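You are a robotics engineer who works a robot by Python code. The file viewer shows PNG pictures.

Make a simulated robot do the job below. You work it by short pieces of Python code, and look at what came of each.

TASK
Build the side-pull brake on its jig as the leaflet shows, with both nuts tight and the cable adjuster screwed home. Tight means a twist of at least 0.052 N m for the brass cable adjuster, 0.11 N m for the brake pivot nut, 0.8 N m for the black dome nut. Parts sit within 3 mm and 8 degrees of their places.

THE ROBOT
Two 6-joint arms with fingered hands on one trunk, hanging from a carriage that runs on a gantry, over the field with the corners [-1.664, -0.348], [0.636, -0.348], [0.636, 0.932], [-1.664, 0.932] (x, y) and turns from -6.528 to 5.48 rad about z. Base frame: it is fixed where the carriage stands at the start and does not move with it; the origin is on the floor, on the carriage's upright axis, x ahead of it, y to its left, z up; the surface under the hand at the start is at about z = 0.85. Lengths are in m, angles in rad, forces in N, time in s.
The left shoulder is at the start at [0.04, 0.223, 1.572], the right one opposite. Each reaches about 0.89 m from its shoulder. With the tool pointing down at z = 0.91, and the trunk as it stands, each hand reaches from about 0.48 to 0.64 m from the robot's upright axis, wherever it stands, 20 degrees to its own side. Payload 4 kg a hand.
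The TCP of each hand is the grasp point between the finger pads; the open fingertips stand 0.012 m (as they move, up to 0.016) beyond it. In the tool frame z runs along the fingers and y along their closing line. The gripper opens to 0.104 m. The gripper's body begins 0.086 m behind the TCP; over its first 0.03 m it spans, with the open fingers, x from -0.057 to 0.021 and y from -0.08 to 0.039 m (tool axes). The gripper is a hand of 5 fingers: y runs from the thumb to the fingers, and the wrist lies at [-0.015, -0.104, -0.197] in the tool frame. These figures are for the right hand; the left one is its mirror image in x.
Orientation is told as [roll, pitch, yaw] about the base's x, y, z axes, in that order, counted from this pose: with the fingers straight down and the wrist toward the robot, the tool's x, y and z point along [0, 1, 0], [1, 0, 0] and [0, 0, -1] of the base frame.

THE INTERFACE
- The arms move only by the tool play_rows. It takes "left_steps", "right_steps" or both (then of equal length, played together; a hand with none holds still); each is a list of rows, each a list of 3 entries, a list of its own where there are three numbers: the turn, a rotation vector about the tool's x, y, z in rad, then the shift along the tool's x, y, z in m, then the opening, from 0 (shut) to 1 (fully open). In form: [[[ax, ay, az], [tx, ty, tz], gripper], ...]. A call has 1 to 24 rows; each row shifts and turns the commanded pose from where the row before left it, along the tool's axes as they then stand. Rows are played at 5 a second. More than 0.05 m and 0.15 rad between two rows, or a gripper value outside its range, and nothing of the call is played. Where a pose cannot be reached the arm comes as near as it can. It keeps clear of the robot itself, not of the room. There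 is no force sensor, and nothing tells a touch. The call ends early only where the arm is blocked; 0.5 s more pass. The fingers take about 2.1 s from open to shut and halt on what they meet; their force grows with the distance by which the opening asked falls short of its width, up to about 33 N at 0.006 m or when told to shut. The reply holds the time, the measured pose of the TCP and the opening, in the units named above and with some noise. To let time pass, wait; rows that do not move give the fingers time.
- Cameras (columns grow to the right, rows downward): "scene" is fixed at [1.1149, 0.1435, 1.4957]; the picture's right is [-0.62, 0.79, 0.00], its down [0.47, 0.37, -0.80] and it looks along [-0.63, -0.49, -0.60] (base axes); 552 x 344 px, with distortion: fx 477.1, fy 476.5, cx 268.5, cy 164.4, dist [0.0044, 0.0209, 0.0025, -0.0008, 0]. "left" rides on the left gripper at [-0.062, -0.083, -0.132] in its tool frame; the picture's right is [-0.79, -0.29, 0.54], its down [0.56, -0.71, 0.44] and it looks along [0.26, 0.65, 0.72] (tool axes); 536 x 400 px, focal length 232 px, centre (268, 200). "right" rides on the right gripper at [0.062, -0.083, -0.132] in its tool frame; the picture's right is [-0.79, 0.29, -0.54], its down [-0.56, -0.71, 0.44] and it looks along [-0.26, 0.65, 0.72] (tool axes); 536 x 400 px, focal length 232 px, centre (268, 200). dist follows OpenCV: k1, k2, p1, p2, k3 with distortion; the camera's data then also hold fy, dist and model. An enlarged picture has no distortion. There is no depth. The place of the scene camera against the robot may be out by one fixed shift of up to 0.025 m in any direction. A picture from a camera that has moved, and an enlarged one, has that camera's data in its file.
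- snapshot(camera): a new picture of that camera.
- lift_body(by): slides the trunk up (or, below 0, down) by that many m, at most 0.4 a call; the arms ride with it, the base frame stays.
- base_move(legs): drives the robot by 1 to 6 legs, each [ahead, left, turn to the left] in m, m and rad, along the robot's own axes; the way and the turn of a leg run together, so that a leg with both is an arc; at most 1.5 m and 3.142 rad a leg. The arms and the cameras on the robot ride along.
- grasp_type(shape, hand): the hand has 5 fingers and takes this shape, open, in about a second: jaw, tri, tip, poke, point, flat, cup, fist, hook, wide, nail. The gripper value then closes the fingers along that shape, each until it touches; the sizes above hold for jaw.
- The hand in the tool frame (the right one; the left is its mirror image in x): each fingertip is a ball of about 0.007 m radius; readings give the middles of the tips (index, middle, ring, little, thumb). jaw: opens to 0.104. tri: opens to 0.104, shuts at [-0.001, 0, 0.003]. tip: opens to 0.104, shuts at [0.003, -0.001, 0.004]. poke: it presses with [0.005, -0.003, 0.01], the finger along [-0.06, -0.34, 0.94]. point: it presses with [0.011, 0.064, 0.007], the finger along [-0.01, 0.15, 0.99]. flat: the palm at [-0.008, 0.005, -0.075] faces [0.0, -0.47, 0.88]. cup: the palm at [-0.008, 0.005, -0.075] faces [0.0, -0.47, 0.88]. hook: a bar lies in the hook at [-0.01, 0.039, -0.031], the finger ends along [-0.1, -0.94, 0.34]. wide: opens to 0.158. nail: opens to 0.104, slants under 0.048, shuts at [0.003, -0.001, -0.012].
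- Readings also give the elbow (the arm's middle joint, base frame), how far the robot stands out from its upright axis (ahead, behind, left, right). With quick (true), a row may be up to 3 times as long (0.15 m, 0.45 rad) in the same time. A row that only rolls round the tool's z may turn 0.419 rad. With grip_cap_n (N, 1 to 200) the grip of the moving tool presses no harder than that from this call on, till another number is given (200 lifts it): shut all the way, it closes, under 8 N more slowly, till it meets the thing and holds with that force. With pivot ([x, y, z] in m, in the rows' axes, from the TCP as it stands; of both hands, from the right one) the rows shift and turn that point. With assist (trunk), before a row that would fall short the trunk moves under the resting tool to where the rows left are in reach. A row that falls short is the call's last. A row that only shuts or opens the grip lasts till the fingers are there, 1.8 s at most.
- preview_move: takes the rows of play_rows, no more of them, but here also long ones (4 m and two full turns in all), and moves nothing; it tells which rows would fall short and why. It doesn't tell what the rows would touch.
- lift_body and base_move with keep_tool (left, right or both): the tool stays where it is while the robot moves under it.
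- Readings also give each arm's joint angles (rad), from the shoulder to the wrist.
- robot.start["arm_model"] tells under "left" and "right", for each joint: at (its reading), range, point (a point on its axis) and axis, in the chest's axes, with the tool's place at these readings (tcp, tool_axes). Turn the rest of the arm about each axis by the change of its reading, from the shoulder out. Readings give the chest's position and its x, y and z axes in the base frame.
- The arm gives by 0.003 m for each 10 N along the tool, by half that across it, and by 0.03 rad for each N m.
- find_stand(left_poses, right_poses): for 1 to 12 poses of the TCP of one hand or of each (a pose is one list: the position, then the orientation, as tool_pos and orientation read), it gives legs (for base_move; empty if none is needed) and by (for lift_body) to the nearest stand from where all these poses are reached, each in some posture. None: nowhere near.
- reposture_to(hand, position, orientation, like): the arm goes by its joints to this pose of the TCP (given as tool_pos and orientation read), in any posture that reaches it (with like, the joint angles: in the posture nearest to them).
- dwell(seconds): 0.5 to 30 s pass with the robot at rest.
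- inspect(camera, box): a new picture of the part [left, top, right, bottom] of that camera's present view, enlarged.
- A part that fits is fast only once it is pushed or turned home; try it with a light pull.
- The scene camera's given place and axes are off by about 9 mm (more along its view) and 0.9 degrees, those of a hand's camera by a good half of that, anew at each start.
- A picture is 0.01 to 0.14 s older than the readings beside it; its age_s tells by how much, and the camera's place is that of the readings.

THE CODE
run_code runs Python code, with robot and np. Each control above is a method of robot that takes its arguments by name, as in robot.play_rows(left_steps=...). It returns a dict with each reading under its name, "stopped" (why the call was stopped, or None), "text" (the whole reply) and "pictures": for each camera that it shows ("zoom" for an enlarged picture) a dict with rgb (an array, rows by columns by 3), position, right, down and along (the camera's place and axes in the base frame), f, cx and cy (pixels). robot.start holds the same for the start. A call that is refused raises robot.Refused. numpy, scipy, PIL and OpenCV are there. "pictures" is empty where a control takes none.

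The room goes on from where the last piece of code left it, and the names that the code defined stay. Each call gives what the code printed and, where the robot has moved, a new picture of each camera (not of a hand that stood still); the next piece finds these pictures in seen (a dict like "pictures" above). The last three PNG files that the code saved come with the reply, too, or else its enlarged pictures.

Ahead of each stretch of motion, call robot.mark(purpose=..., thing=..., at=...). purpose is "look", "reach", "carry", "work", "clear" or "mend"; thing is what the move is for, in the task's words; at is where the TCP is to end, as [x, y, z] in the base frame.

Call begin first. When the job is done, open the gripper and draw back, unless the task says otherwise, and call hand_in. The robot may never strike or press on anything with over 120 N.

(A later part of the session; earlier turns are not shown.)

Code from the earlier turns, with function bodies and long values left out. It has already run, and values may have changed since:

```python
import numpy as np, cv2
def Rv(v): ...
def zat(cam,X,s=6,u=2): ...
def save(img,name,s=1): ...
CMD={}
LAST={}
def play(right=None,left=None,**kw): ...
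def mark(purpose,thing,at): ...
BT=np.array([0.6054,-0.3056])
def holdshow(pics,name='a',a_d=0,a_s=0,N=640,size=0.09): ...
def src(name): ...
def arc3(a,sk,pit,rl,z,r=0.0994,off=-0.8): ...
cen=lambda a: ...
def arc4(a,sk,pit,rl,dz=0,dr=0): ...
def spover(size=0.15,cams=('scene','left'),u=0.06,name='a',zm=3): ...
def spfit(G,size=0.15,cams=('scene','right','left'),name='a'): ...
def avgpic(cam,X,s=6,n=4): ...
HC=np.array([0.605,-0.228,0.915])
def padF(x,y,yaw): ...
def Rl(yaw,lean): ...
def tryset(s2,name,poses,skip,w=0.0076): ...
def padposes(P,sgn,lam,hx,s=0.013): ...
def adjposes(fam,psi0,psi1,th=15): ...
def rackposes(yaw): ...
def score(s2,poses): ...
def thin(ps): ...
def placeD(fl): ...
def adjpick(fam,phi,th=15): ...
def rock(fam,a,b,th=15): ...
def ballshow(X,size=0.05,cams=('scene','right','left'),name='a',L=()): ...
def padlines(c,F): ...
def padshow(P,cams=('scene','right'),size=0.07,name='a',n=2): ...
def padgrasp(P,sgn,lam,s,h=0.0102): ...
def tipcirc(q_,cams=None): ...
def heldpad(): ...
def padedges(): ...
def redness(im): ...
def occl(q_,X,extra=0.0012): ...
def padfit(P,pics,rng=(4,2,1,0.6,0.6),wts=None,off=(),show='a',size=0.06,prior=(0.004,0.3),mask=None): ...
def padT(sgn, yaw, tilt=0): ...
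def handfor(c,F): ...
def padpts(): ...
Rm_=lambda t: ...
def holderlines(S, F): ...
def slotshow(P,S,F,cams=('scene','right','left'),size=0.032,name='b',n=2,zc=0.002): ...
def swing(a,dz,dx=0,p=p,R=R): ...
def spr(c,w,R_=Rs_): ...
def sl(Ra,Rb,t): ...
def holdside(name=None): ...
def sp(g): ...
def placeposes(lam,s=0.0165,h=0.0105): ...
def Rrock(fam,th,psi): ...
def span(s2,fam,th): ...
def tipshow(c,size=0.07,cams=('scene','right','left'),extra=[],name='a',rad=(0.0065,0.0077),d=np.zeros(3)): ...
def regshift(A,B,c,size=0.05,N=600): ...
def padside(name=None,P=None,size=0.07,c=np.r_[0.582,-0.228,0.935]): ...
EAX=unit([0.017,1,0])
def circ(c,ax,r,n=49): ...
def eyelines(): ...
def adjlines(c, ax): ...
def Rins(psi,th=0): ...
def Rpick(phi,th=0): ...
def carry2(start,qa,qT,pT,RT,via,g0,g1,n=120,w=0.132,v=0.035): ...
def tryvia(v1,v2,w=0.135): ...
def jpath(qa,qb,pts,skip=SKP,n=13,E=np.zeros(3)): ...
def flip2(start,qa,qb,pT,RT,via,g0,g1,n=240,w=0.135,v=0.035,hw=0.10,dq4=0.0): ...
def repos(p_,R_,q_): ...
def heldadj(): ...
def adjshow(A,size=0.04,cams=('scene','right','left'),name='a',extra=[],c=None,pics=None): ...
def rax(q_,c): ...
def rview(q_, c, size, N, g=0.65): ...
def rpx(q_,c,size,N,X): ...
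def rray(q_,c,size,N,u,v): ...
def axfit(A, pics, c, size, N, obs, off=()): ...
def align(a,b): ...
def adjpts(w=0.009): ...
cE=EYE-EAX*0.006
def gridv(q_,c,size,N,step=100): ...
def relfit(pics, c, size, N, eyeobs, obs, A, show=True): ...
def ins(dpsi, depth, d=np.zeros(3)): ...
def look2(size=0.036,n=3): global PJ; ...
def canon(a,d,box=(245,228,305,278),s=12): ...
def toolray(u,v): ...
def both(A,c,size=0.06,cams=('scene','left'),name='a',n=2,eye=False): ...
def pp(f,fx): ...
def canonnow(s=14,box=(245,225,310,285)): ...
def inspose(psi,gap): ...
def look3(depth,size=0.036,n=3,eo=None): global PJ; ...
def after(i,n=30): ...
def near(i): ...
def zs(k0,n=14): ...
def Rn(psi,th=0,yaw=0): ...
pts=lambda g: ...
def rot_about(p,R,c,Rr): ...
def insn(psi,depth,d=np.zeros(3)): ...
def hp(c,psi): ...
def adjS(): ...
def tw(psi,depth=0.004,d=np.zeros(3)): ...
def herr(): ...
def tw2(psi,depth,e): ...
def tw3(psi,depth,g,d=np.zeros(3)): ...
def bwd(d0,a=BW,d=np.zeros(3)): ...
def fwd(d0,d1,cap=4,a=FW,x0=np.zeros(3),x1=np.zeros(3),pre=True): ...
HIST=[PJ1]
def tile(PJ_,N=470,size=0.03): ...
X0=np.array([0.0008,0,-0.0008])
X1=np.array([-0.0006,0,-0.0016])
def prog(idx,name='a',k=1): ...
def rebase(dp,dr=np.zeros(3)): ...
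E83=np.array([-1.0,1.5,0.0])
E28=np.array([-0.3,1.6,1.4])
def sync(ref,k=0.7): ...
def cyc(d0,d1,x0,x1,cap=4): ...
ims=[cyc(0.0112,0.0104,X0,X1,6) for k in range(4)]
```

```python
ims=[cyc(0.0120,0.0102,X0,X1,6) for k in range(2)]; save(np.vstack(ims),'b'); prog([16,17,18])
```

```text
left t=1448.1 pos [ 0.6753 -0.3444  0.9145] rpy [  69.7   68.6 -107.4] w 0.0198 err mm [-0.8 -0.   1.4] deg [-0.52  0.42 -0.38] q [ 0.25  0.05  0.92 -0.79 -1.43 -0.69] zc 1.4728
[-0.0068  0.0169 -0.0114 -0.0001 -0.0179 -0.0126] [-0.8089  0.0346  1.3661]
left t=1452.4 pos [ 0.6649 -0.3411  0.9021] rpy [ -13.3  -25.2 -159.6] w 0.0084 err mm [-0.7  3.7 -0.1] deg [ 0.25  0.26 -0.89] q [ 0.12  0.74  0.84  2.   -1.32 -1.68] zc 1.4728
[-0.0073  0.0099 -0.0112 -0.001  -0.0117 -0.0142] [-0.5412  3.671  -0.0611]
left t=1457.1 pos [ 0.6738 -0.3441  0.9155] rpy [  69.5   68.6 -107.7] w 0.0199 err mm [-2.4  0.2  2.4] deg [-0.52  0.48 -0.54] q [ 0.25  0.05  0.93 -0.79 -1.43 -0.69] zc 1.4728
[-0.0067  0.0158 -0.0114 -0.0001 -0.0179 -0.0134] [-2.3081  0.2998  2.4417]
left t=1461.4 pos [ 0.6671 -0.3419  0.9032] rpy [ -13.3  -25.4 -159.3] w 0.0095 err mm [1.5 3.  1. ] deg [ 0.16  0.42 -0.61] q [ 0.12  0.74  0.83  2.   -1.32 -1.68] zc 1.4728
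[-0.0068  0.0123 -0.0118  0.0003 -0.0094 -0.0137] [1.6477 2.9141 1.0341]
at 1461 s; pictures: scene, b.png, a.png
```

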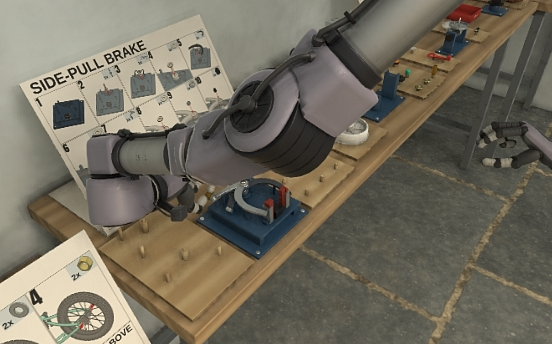

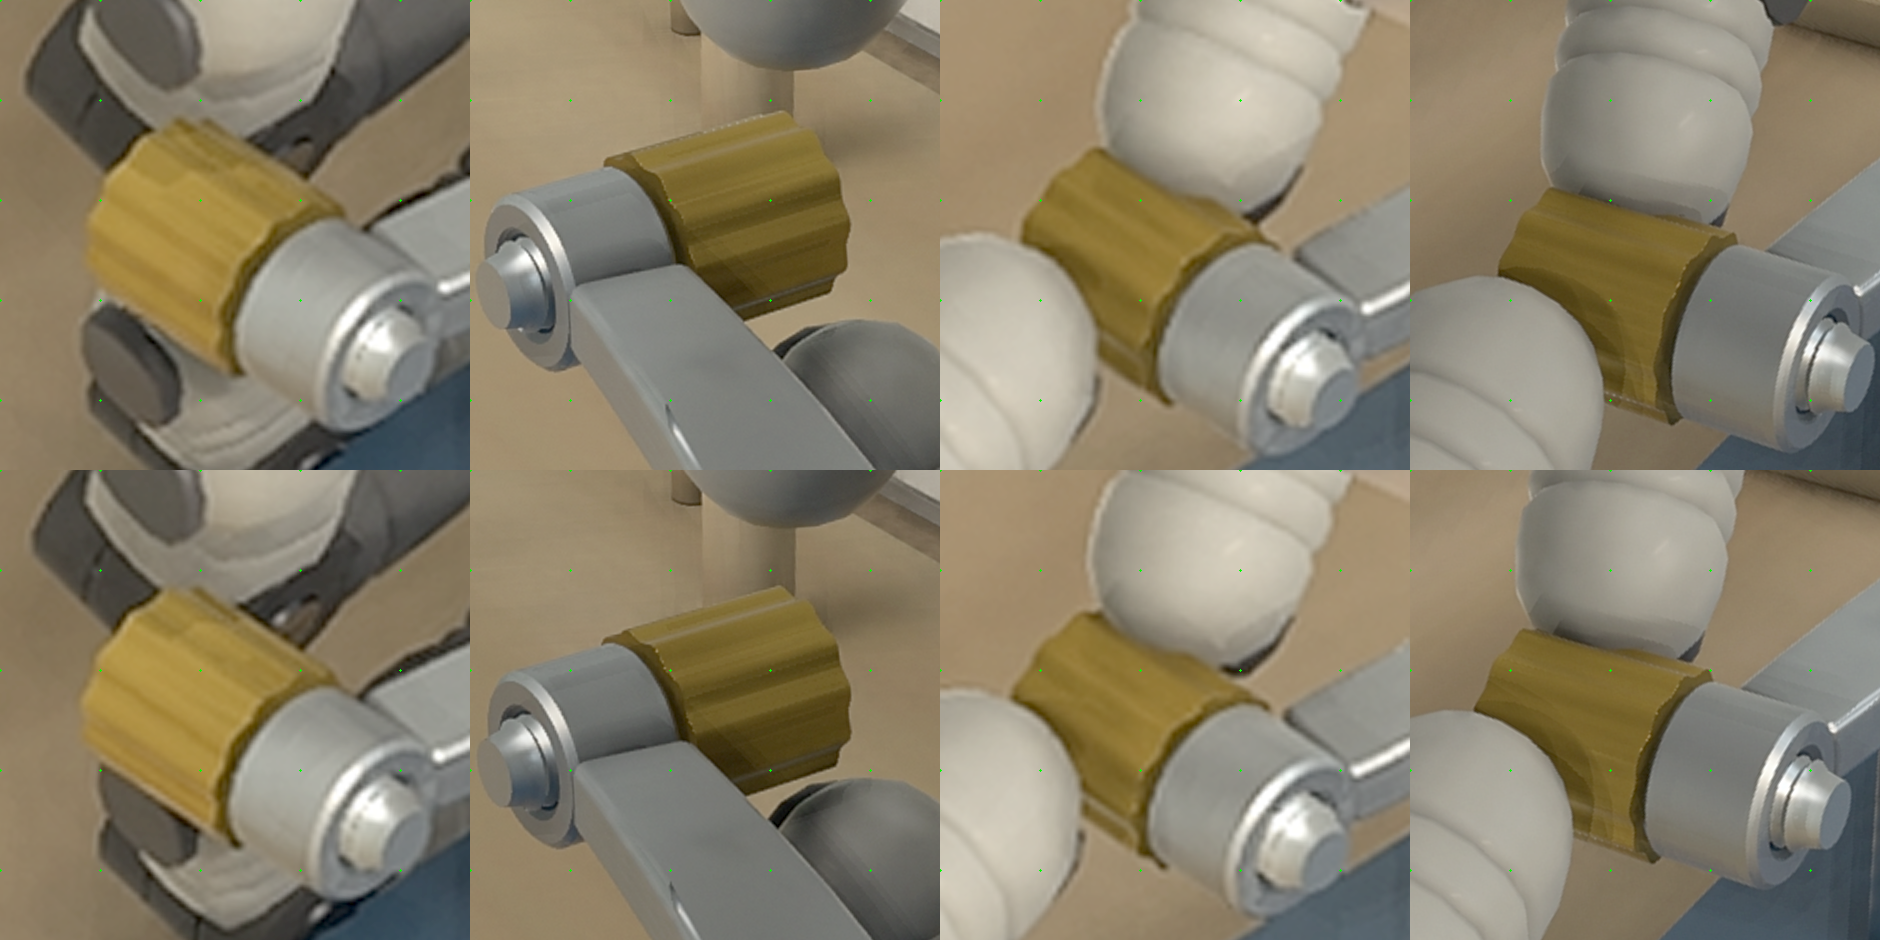

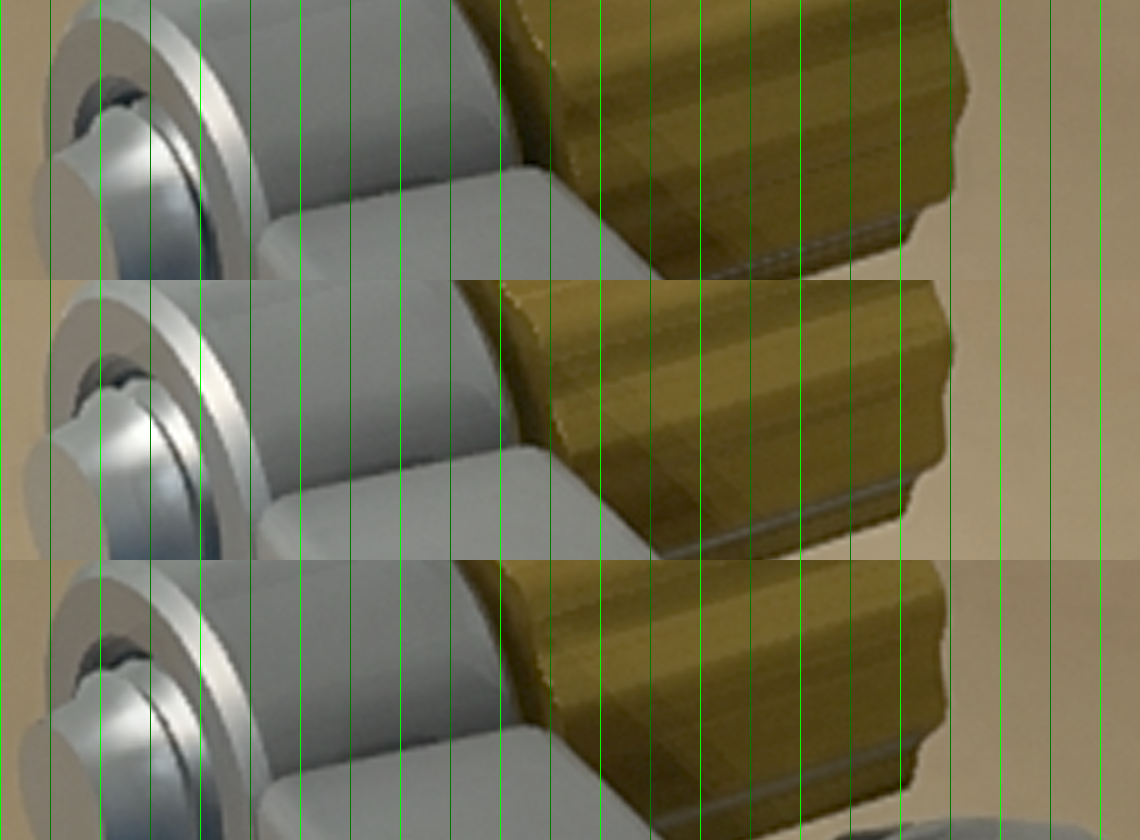

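```python
sync(E28,0.6); bwd(0.0120,d=X0); HIST.append([avgpic('scene',cE,6,3),zat('left',cE,6,2)]); prog([17,18,19]); PJ=HIST[-1]; save(np.hstack([gridv(q_,cE+EAX*0.002,0.036,950) for q_ in PJ]),'b')
```

```text
left t=1466.1 pos [ 0.6751 -0.3448  0.9143] rpy [  69.8   68.8 -107.5] w 0.0192 err mm [-1.  -0.5  1.2] deg [-0.4   0.33 -0.65] q [ 0.25  0.05  0.92 -0.79 -1.43 -0.69] zc 1.4728
[-0.0067  0.0166 -0.0101 -0.0004 -0.0177 -0.013 ] [-0.9648 -0.4107  1.1702]
at 1466 s; pictures: scene, left, a.png, b.png
```

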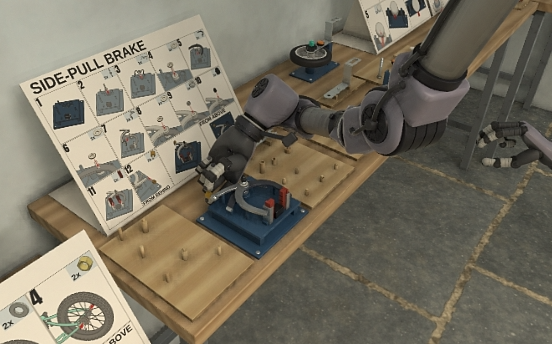

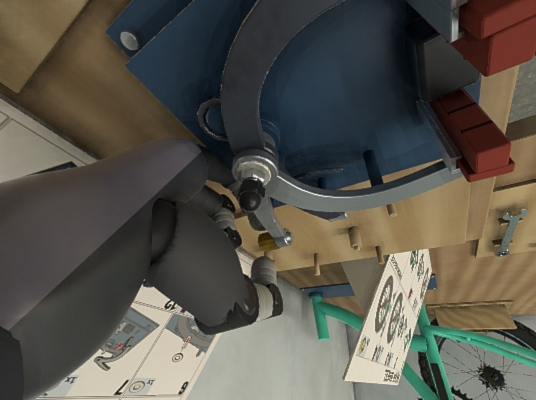

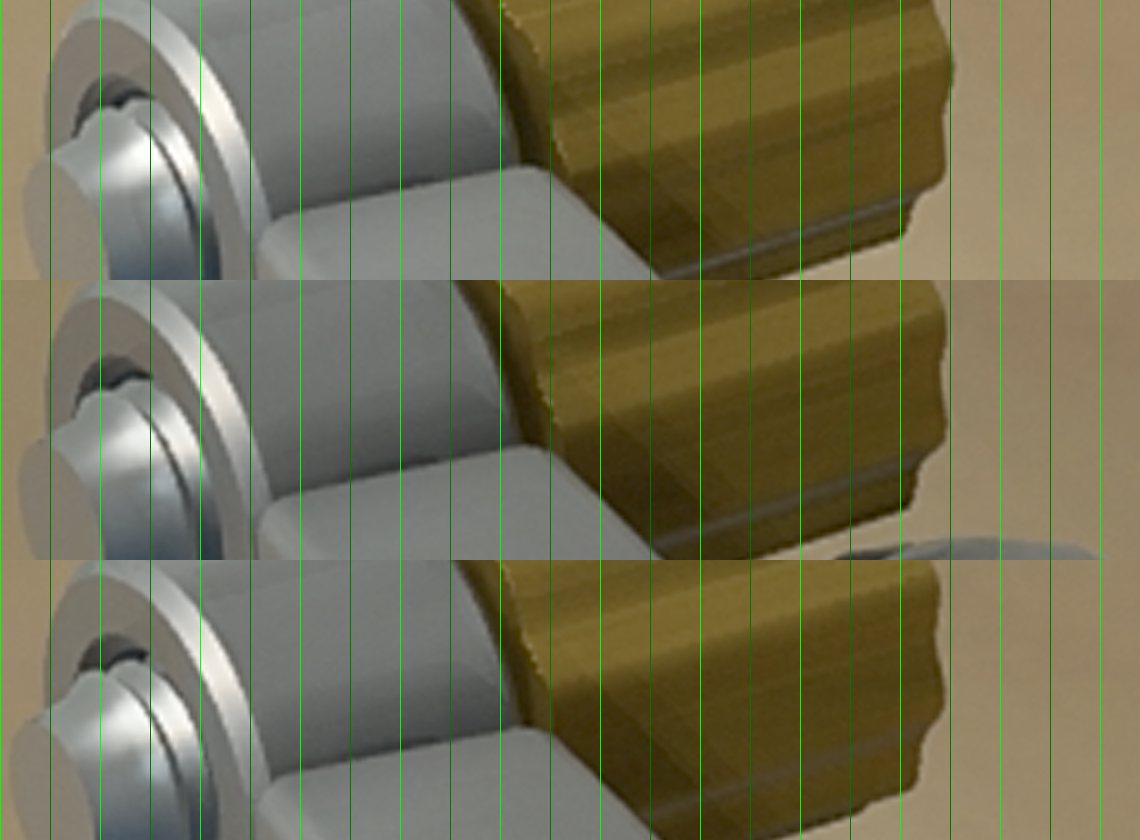

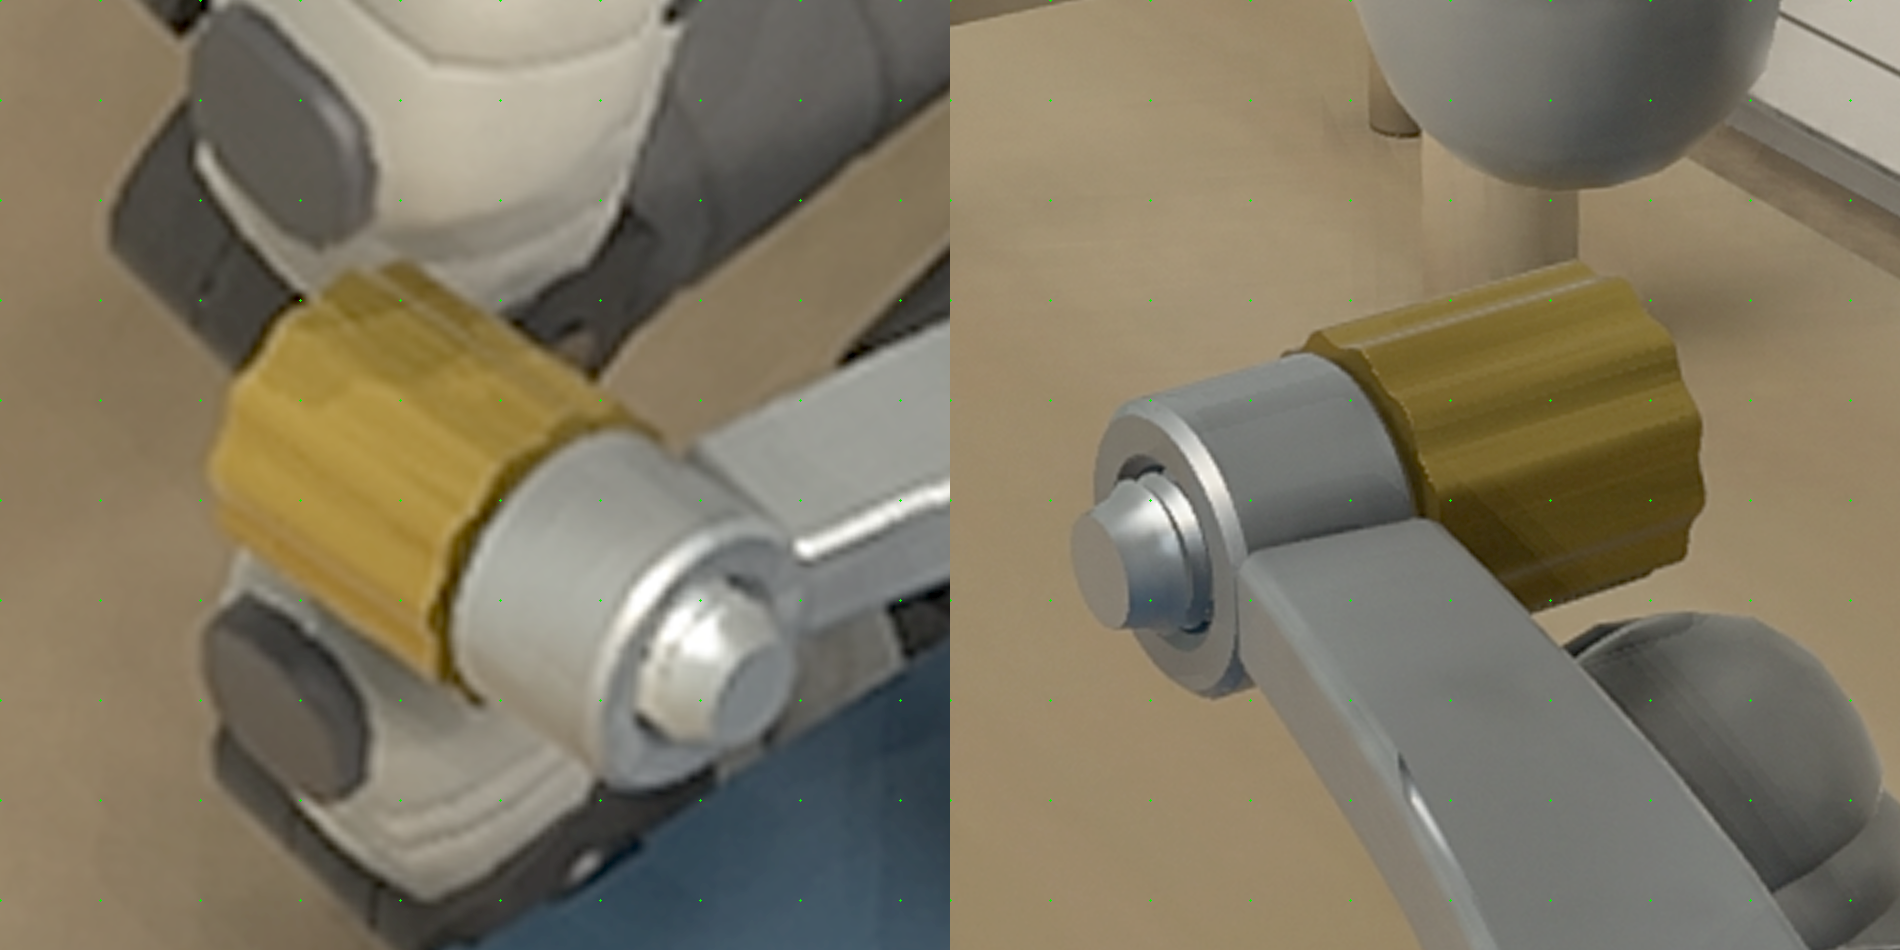

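```python
src('holdshow')
holdshow([avgpic('scene',HC,6,2),avgpic('right',HC,6,2)],'b',N=950,size=0.08)
cB=np.array([BT[0],BT[1],0.912]); PB_=[avgpic('scene',cB,6,2),avgpic('right',cB,6,2)]
ax_=[np.array([[BT[0],BT[1],0.883],[BT[0],BT[1],0.9346]]),circ(np.array([BT[0],BT[1],0.9346]),np.array([0,0,1.]),0.001)]
ims=[]
for q_ in PB_:
    im=rview(q_,cB,0.07,950)
    for l in ax_: cv2.polylines(im,[np.round(rpx(q_,cB,0.07,950,l)*8).astype(np.int32)],False,(0,255,255),1,cv2.LINE_AA,3)
    ims.append(im)
save(np.hstack(ims),'a')
```

```text
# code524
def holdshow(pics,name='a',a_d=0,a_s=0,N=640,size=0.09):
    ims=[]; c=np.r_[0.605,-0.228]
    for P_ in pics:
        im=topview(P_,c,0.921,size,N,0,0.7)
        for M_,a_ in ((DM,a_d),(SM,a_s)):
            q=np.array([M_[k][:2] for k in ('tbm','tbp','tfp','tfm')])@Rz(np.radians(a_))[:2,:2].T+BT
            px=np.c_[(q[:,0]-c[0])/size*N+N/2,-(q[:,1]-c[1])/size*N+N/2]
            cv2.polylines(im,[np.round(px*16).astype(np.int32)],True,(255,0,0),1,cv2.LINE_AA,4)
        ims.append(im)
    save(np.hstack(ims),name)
at 1466 s; pictures: b.png, a.png
```

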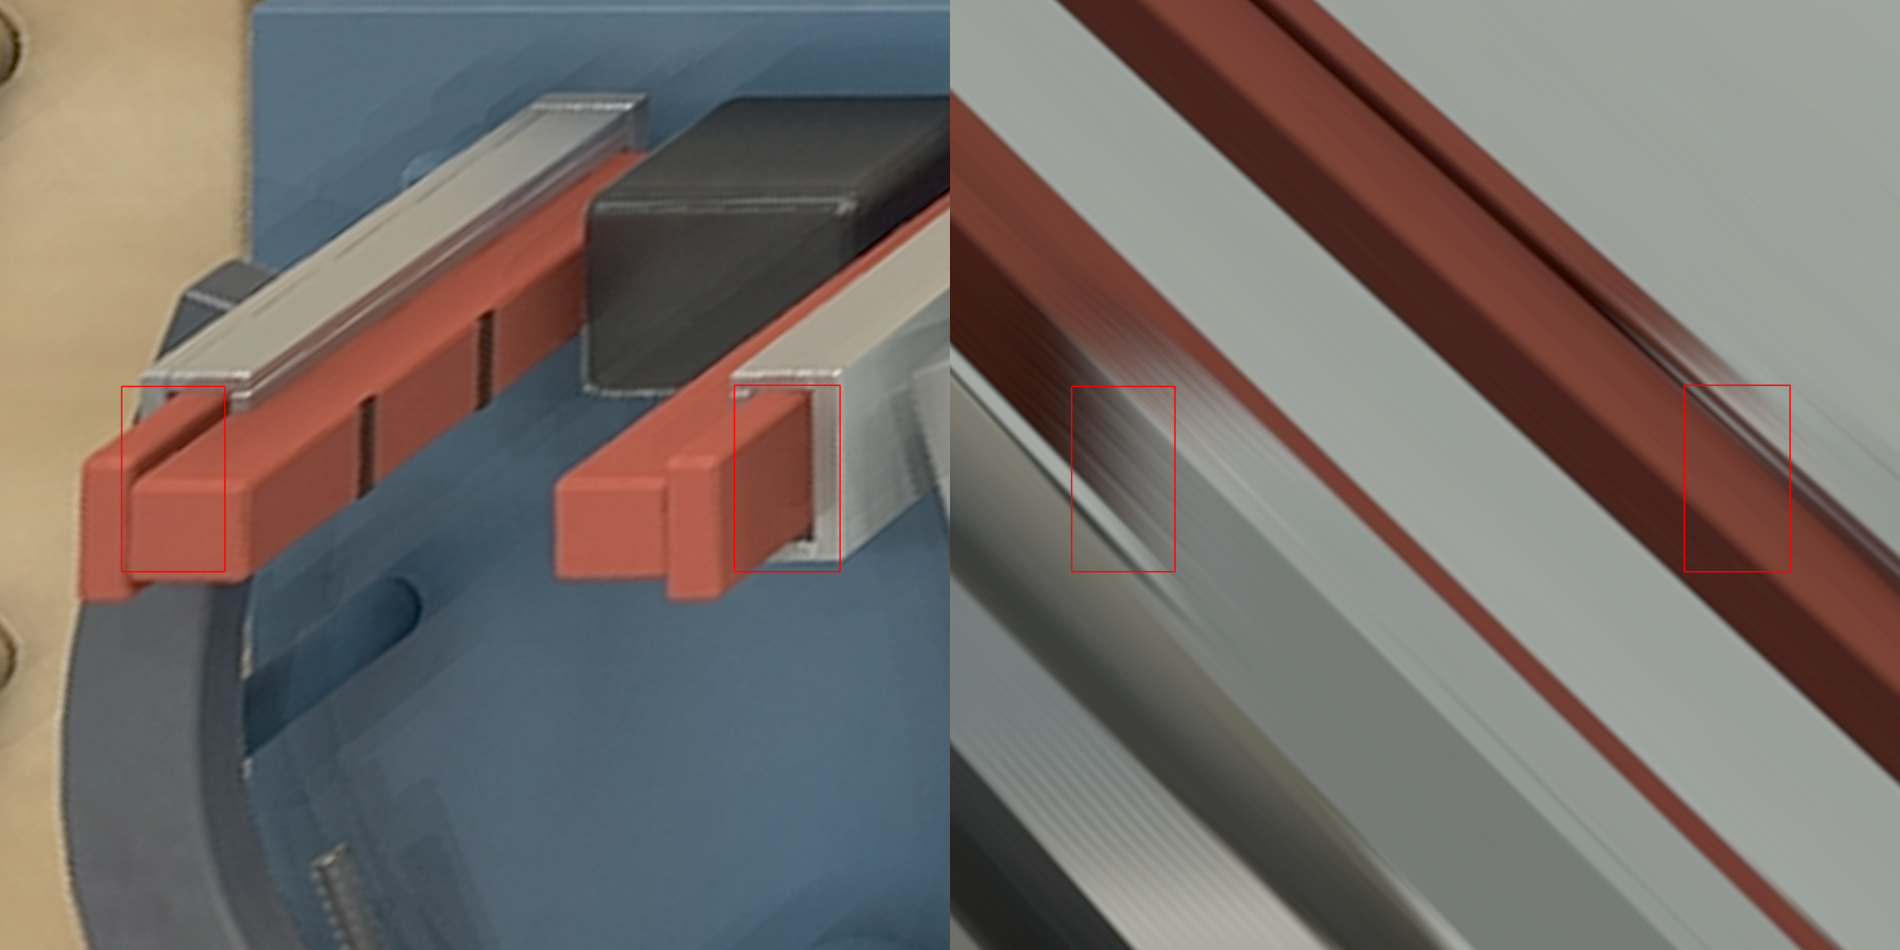

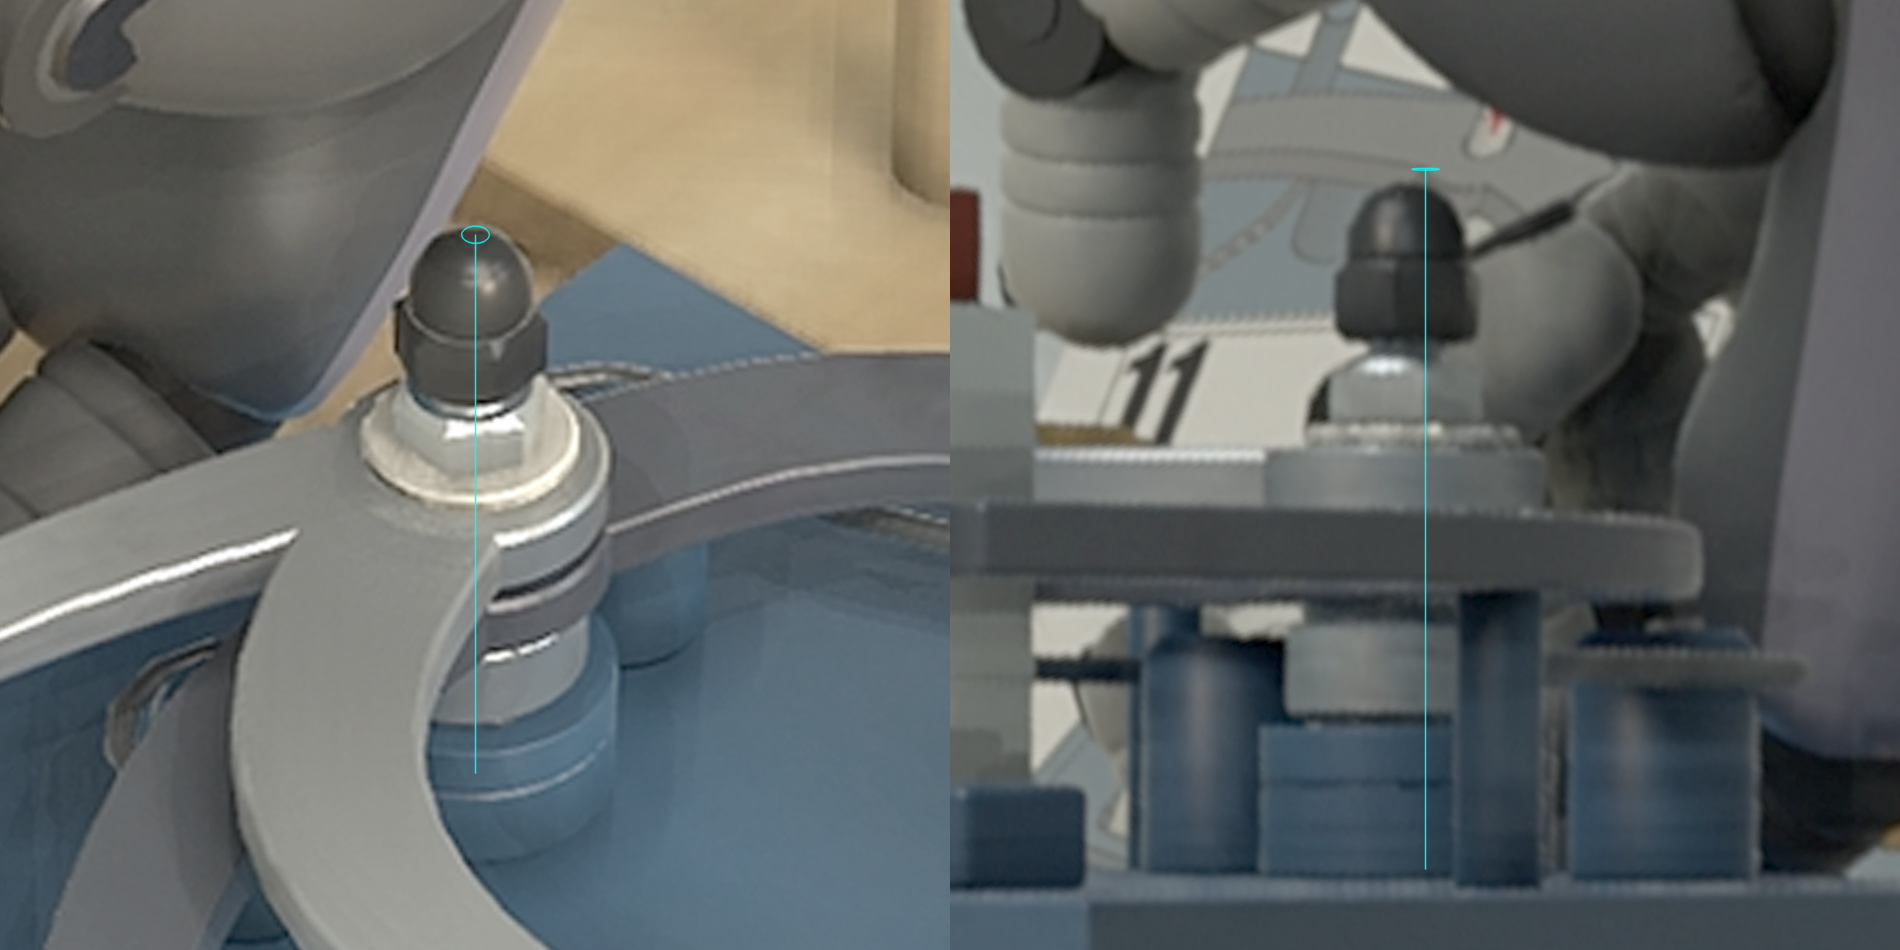

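```python
sync(E83,0.6); TL=[]
def shot():
    S_=avgpic('scene',cE,6,2); R_=avgpic('right',cB,6,1); c_=canonnow(9)[20:290,20:490]
    TL.append((S_,R_)); return np.vstack([rview(S_,cE+EAX*0.003,0.03,470),c_,rview(R_,cB,0.07,470)[60:400]])
def tstep(a0,a1,cap,n=2,dep=0.0120):
    rows=[tw3(a,dep-0.0012*(a+83)/111,0.0,X0+(X1-X0)*(a+83)/111) for a in np.linspace(a0,a1,n+1)[1:]]
    mark('work','brass cable adjuster, tightened',rows[-1][0]); play(left=rows,grip_cap_n=cap); print('   ',np.array(LAST['left_fingertips'])[[0,4]].ravel())
tstep(-83,-83,9,1); ims=[shot()]
for a in (-83,-71,-59): tstep(a,a+12,9); ims.append(shot())
save(np.hstack(ims),'a')
```

```text
left t=1466.7 pos [ 0.675  -0.3447  0.9133] rpy [  70.1   68.5 -107.3] w 0.0118 err mm [-1.2 -0.4  0.2] deg [-0.68  0.3  -0.7 ] q [ 0.25  0.05  0.92 -0.79 -1.42 -0.68] zc 1.4717
    [-0.0072  0.0119 -0.0111 -0.0003 -0.0125 -0.0132]
left t=1467.6 pos [ 0.6769 -0.3425  0.9113] rpy [  43.8   63.  -131.5] w 0.0095 err mm [0.8 1.3 0.5] deg [-0.4   0.29 -0.63] q [ 0.18  0.1   1.15 -0.55 -1.44 -0.8 ] zc 1.4717
    [-0.0064  0.0113 -0.0132 -0.0001 -0.0098 -0.0142]
left t=1468.5 pos [ 0.6767 -0.3414  0.9084] rpy [  27.7   54.5 -145.7] w 0.0085 err mm [ 1.2  2.  -0.1] deg [-0.14  0.13 -0.97] q [ 0.12  0.17  1.33 -0.28 -1.46 -0.86] zc 1.4718
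    [-0.0064  0.0113 -0.0132  0.0005 -0.0095 -0.0133]
left t=1469.4 pos [ 0.6747 -0.341   0.9052] rpy [  17.2   44.4 -153.7] w 0.0088 err mm [-0.3  2.  -1.2] deg [ 0.26  0.27 -0.96] q [ 0.06  0.27  1.46  0.02 -1.46 -0.86] zc 1.4717
    [-0.0064  0.0095 -0.0124  0.0008 -0.0114 -0.0134]
at 1469 s; pictures: scene, left, a.png
```

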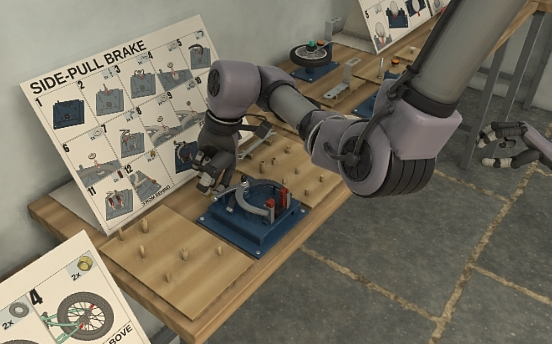

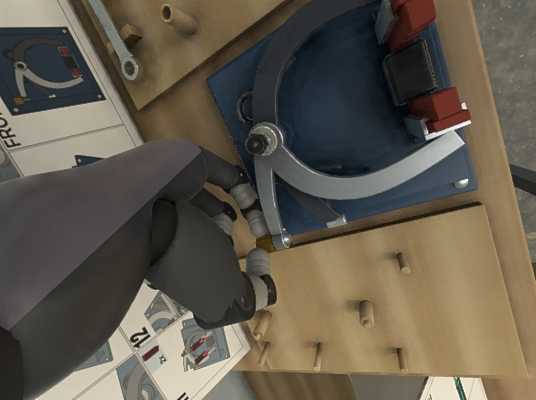

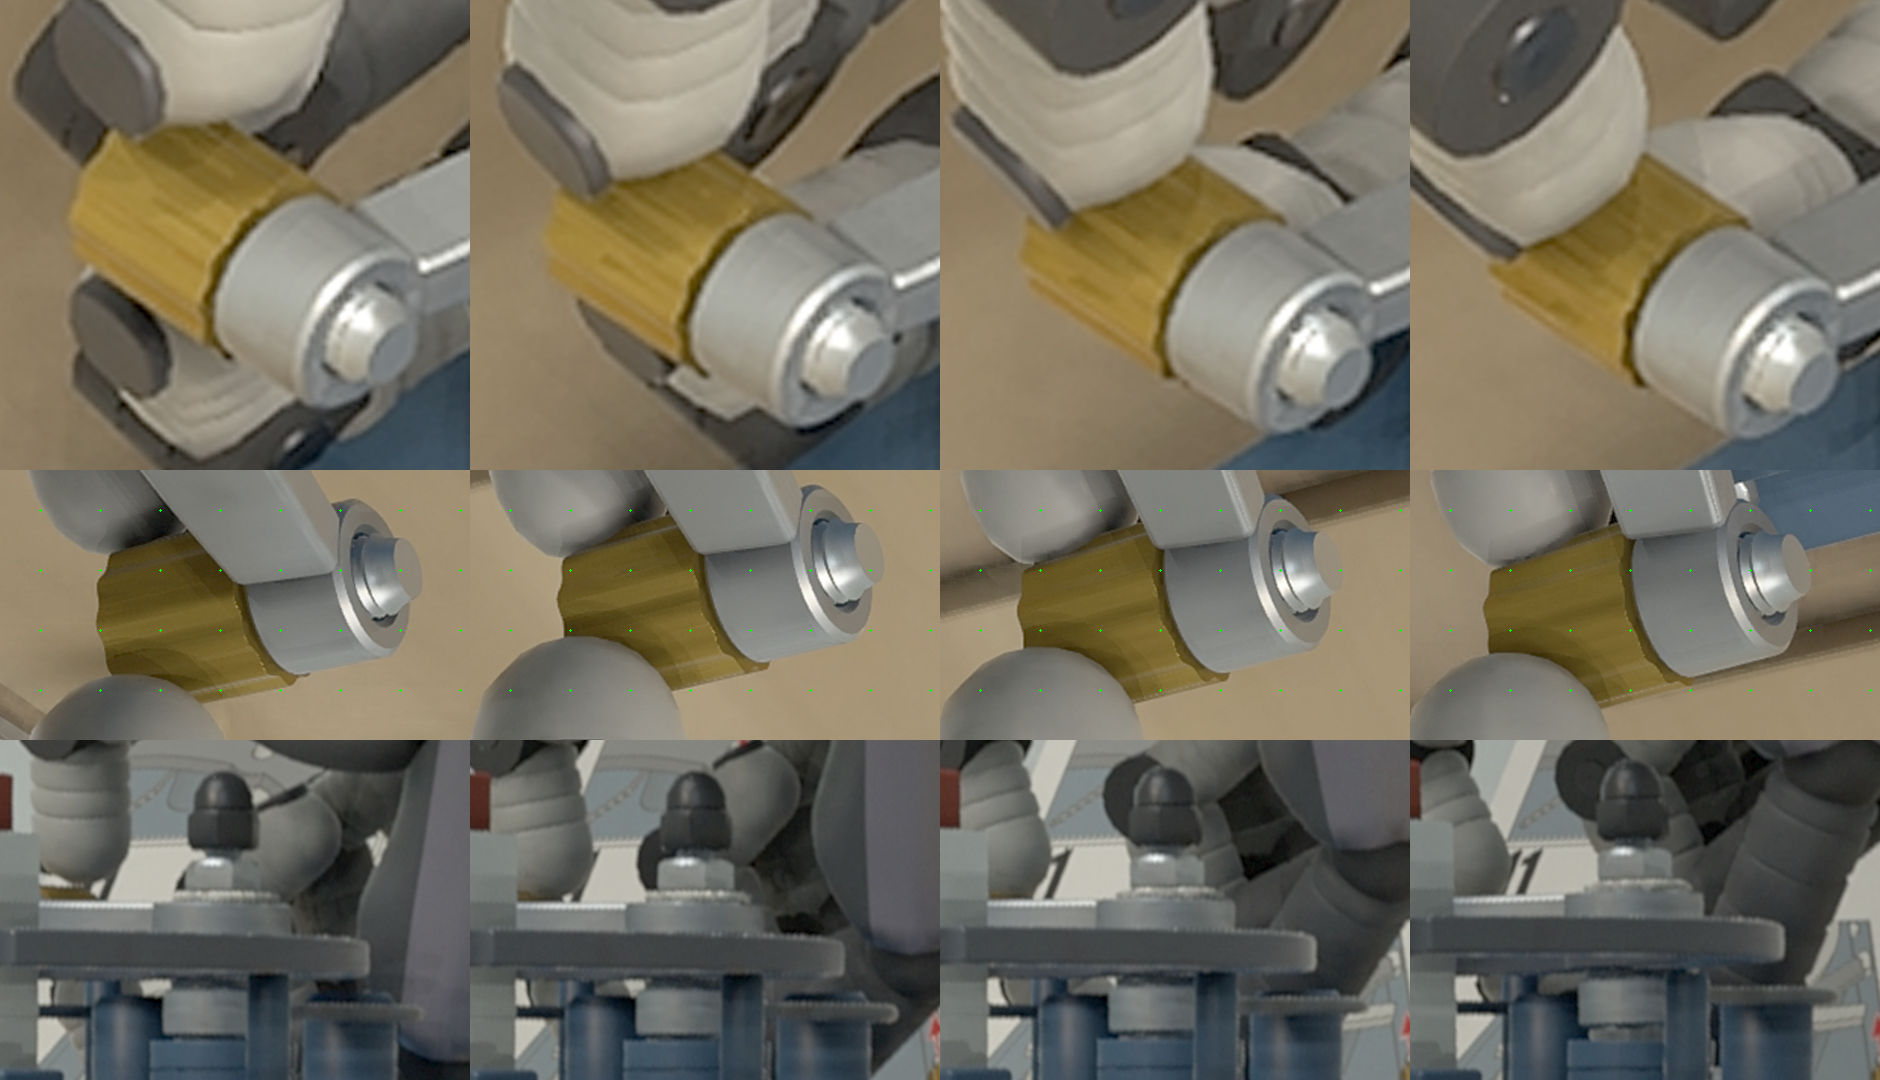

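```python
rebase([0.5,0.3,-0.8]); ims=[shot()]
for a in (-47,-40): tstep(a,a+7,9); ims.append(shot())
save(np.hstack(ims),'a')
```

```text
left t=1470.2 pos [ 0.6743 -0.3411  0.905 ] rpy [  13.    37.9 -156.5] w 0.0086 err mm [-0.3  1.9 -0.5] deg [ 0.15  0.49 -1.04] q [ 0.02  0.35  1.52  0.21 -1.43 -0.85] zc 1.4717
    [-0.0064  0.0095 -0.0124  0.0006 -0.0096 -0.0141]
left t=1470.9 pos [ 0.6739 -0.3399  0.9056] rpy [   9.9   32.  -158.2] w 0.0083 err mm [-0.2  3.   1. ] deg [ 0.03 -0.03 -0.94] q [-0.01  0.42  1.57  0.38 -1.39 -0.83] zc 1.4734
    [-0.007   0.0111 -0.0122  0.0006 -0.0096 -0.0141]
at 1471 s; pictures: scene, left, a.png
```

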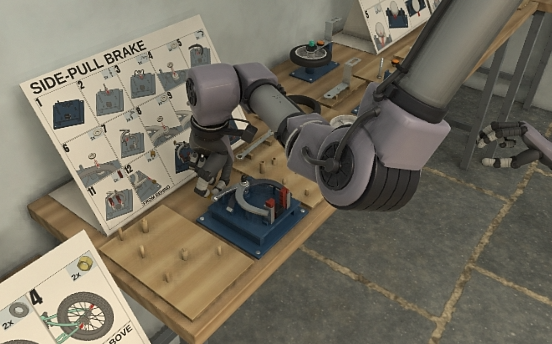

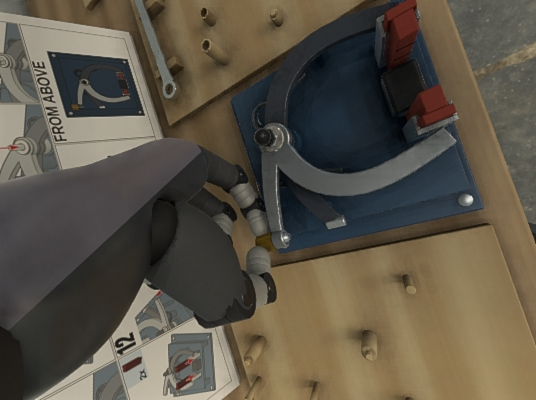

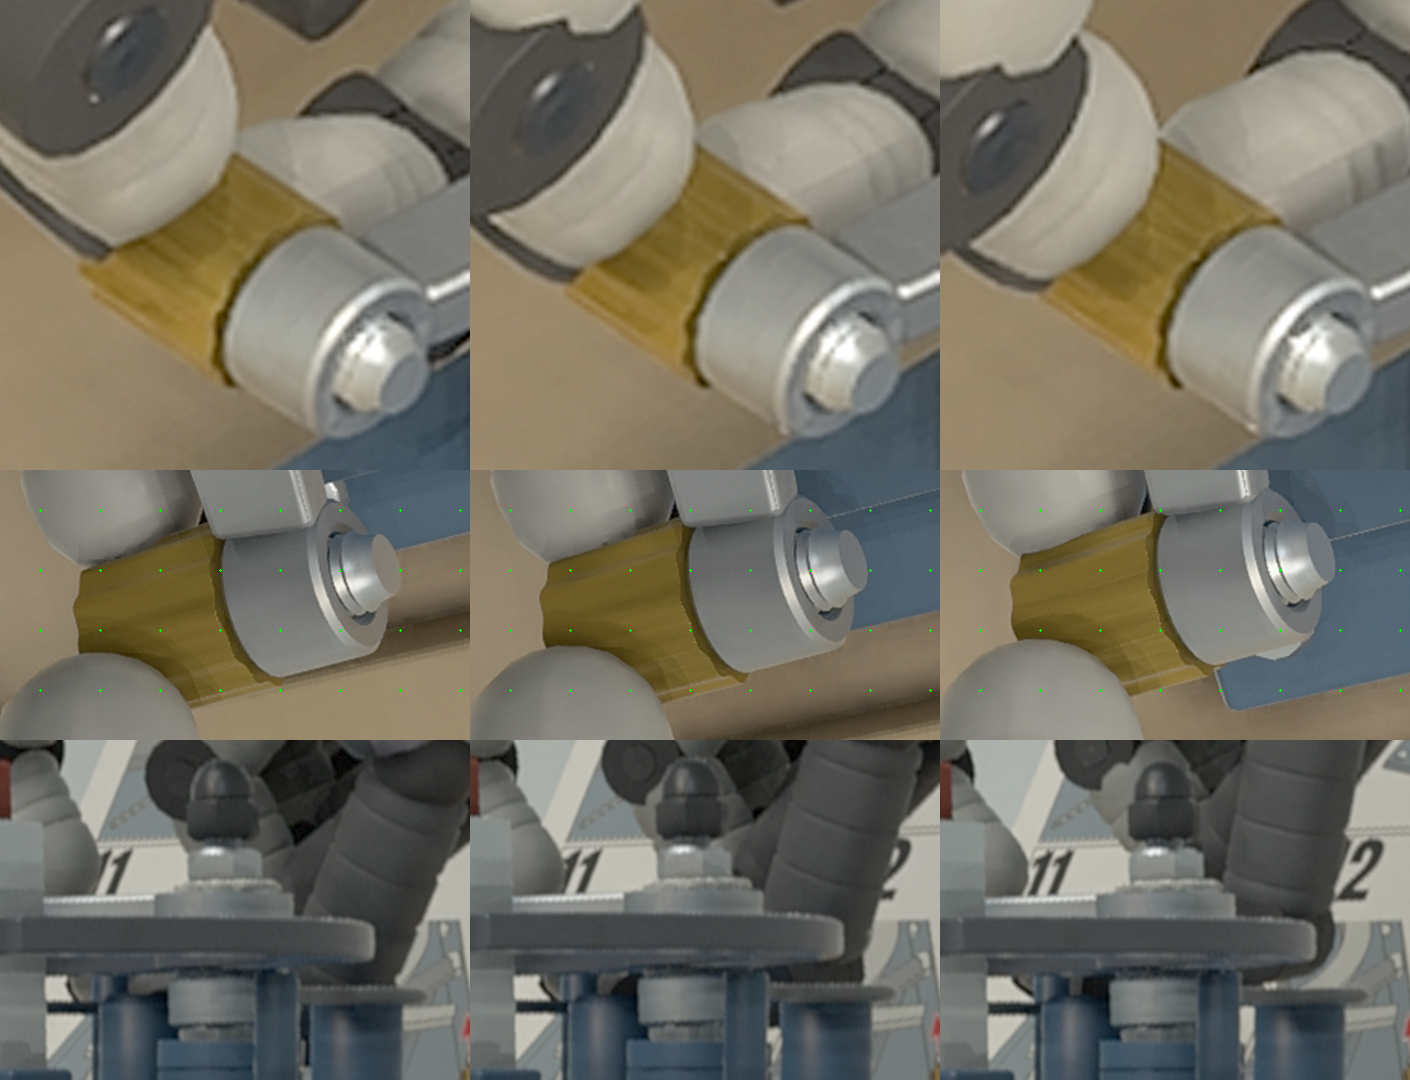

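```python
def shot2():
    S_=avgpic('scene',cE,6,3); R_=avgpic('right',cB,6,1); c_=canonnow(12)[30:350,30:650]
    TL.append((S_,R_)); return np.vstack([rview(S_,cE+EAX*0.003,0.026,620),c_,rview(R_,cB,0.07,620)[60:520]])
ims=[shot2()]
tstep(-33,-33,16,1); tstep(-33,-28,16); ims.append(shot2())
save(np.hstack(ims),'a')
```

```text
left t=1471.6 pos [ 0.6731 -0.3399  0.9053] rpy [   9.9   31.9 -158.3] w 0.0078 err mm [-1.   3.   0.7] deg [-0.01  0.03 -1.02] q [-0.01  0.42  1.57  0.38 -1.39 -0.83] zc 1.4735
    [-0.007   0.0111 -0.0122  0.0006 -0.0096 -0.0141]
left t=1472.5 pos [ 0.672  -0.3413  0.9044] rpy [   7.2   27.2 -159.6] w 0.0077 err mm [-1.7  1.6  0.3] deg [ 0.27  0.31 -1.09] q [-0.04  0.48  1.58  0.53 -1.34 -0.83] zc 1.4734
    [-0.007   0.0111 -0.0122  0.0006 -0.0096 -0.0141]
at 1472 s; pictures: scene, left, a.png
```

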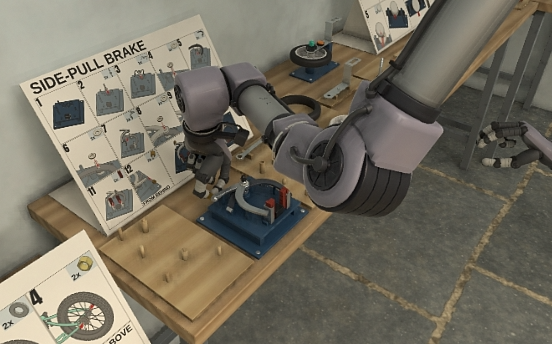

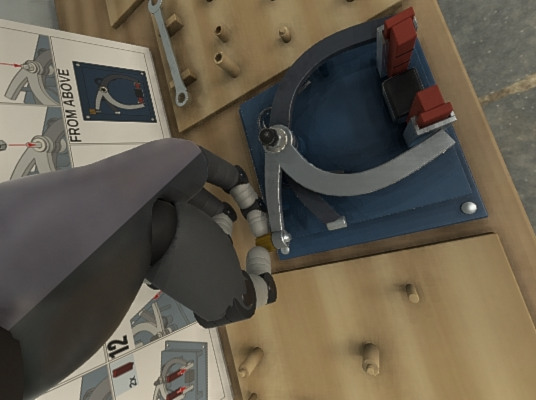

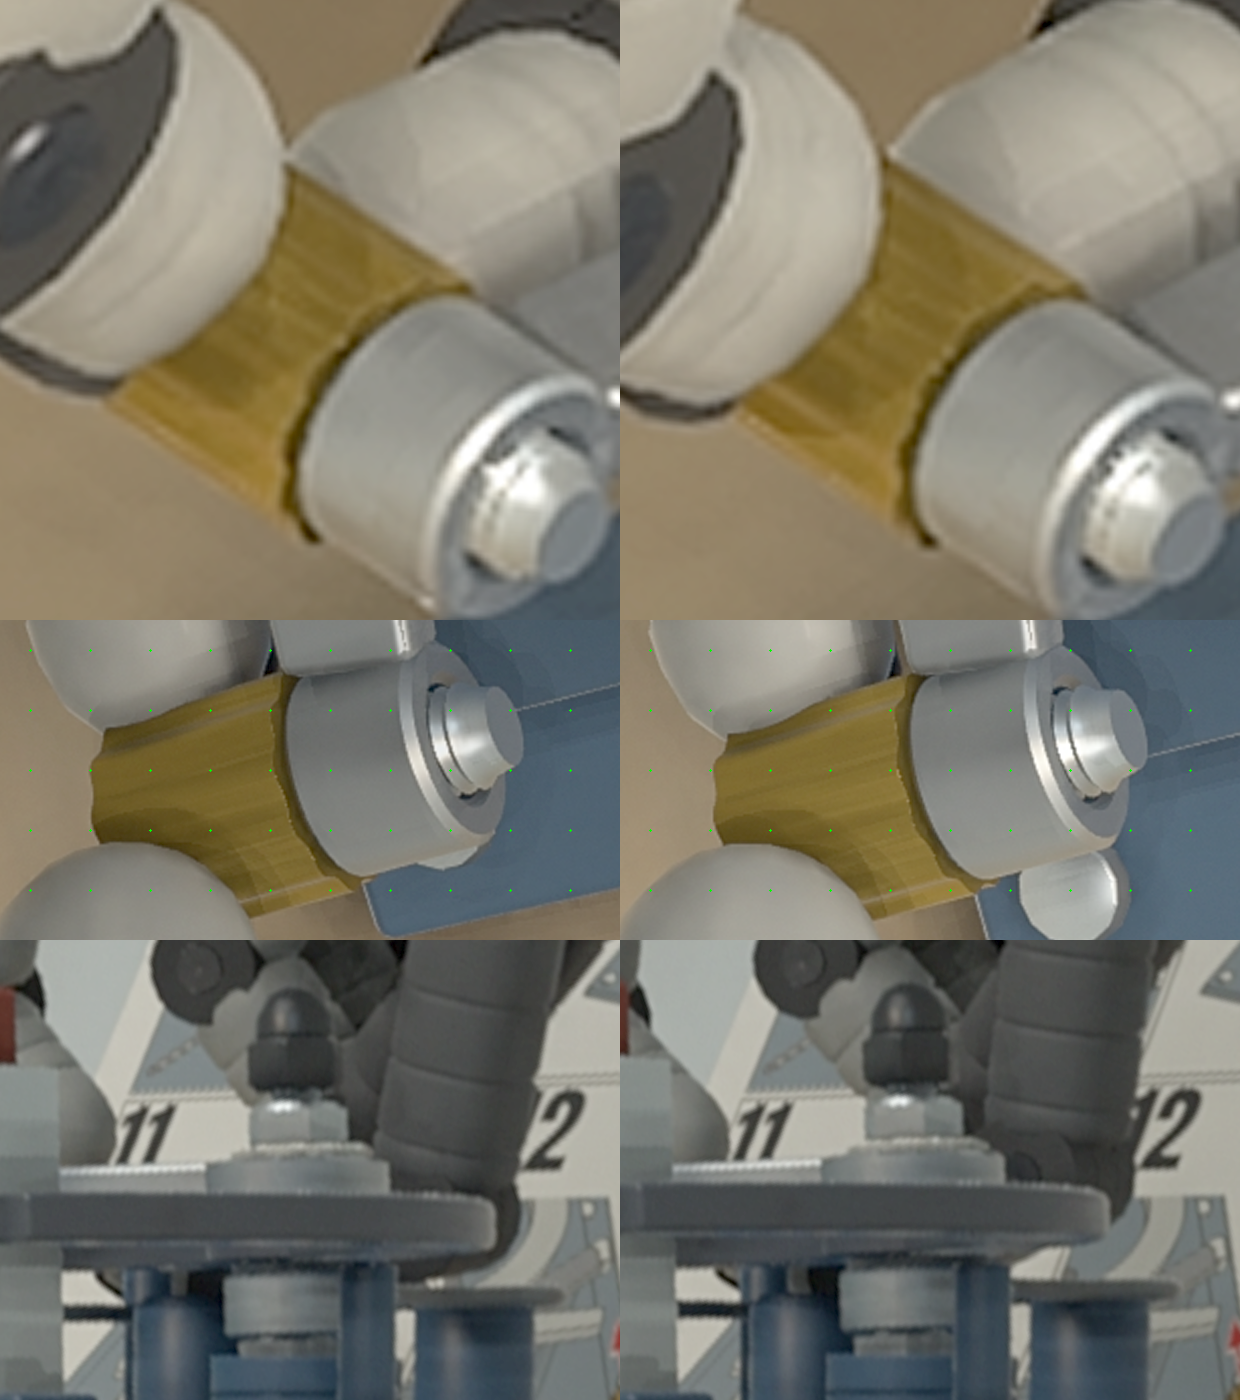

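```python
ims=[ims[-1]]
for a in (-28,-22): tstep(a,a+6,16); ims.append(shot2())
save(np.hstack(ims),'a')
```

```text
left t=1473.3 pos [ 0.672  -0.3416  0.9034] rpy [   4.8   21.5 -160.2] w 0.0078 err mm [-1.   1.4 -0. ] deg [ 0.17  0.33 -0.68] q [-0.07  0.55  1.58  0.69 -1.27 -0.83] zc 1.4734
    [-0.007   0.0111 -0.0122  0.0006 -0.0096 -0.0141]
left t=1474.2 pos [ 0.6722 -0.3414  0.9022] rpy [   2.4   15.9 -161. ] w 0.0079 err mm [-0.1  1.6 -0.7] deg [ 0.28  0.43 -0.72] q [-0.09  0.61  1.57  0.86 -1.2  -0.86] zc 1.4734
    [-0.007   0.0111 -0.0122  0.0002 -0.0102 -0.0141]
at 1475 s; pictures: scene, left, a.png
```

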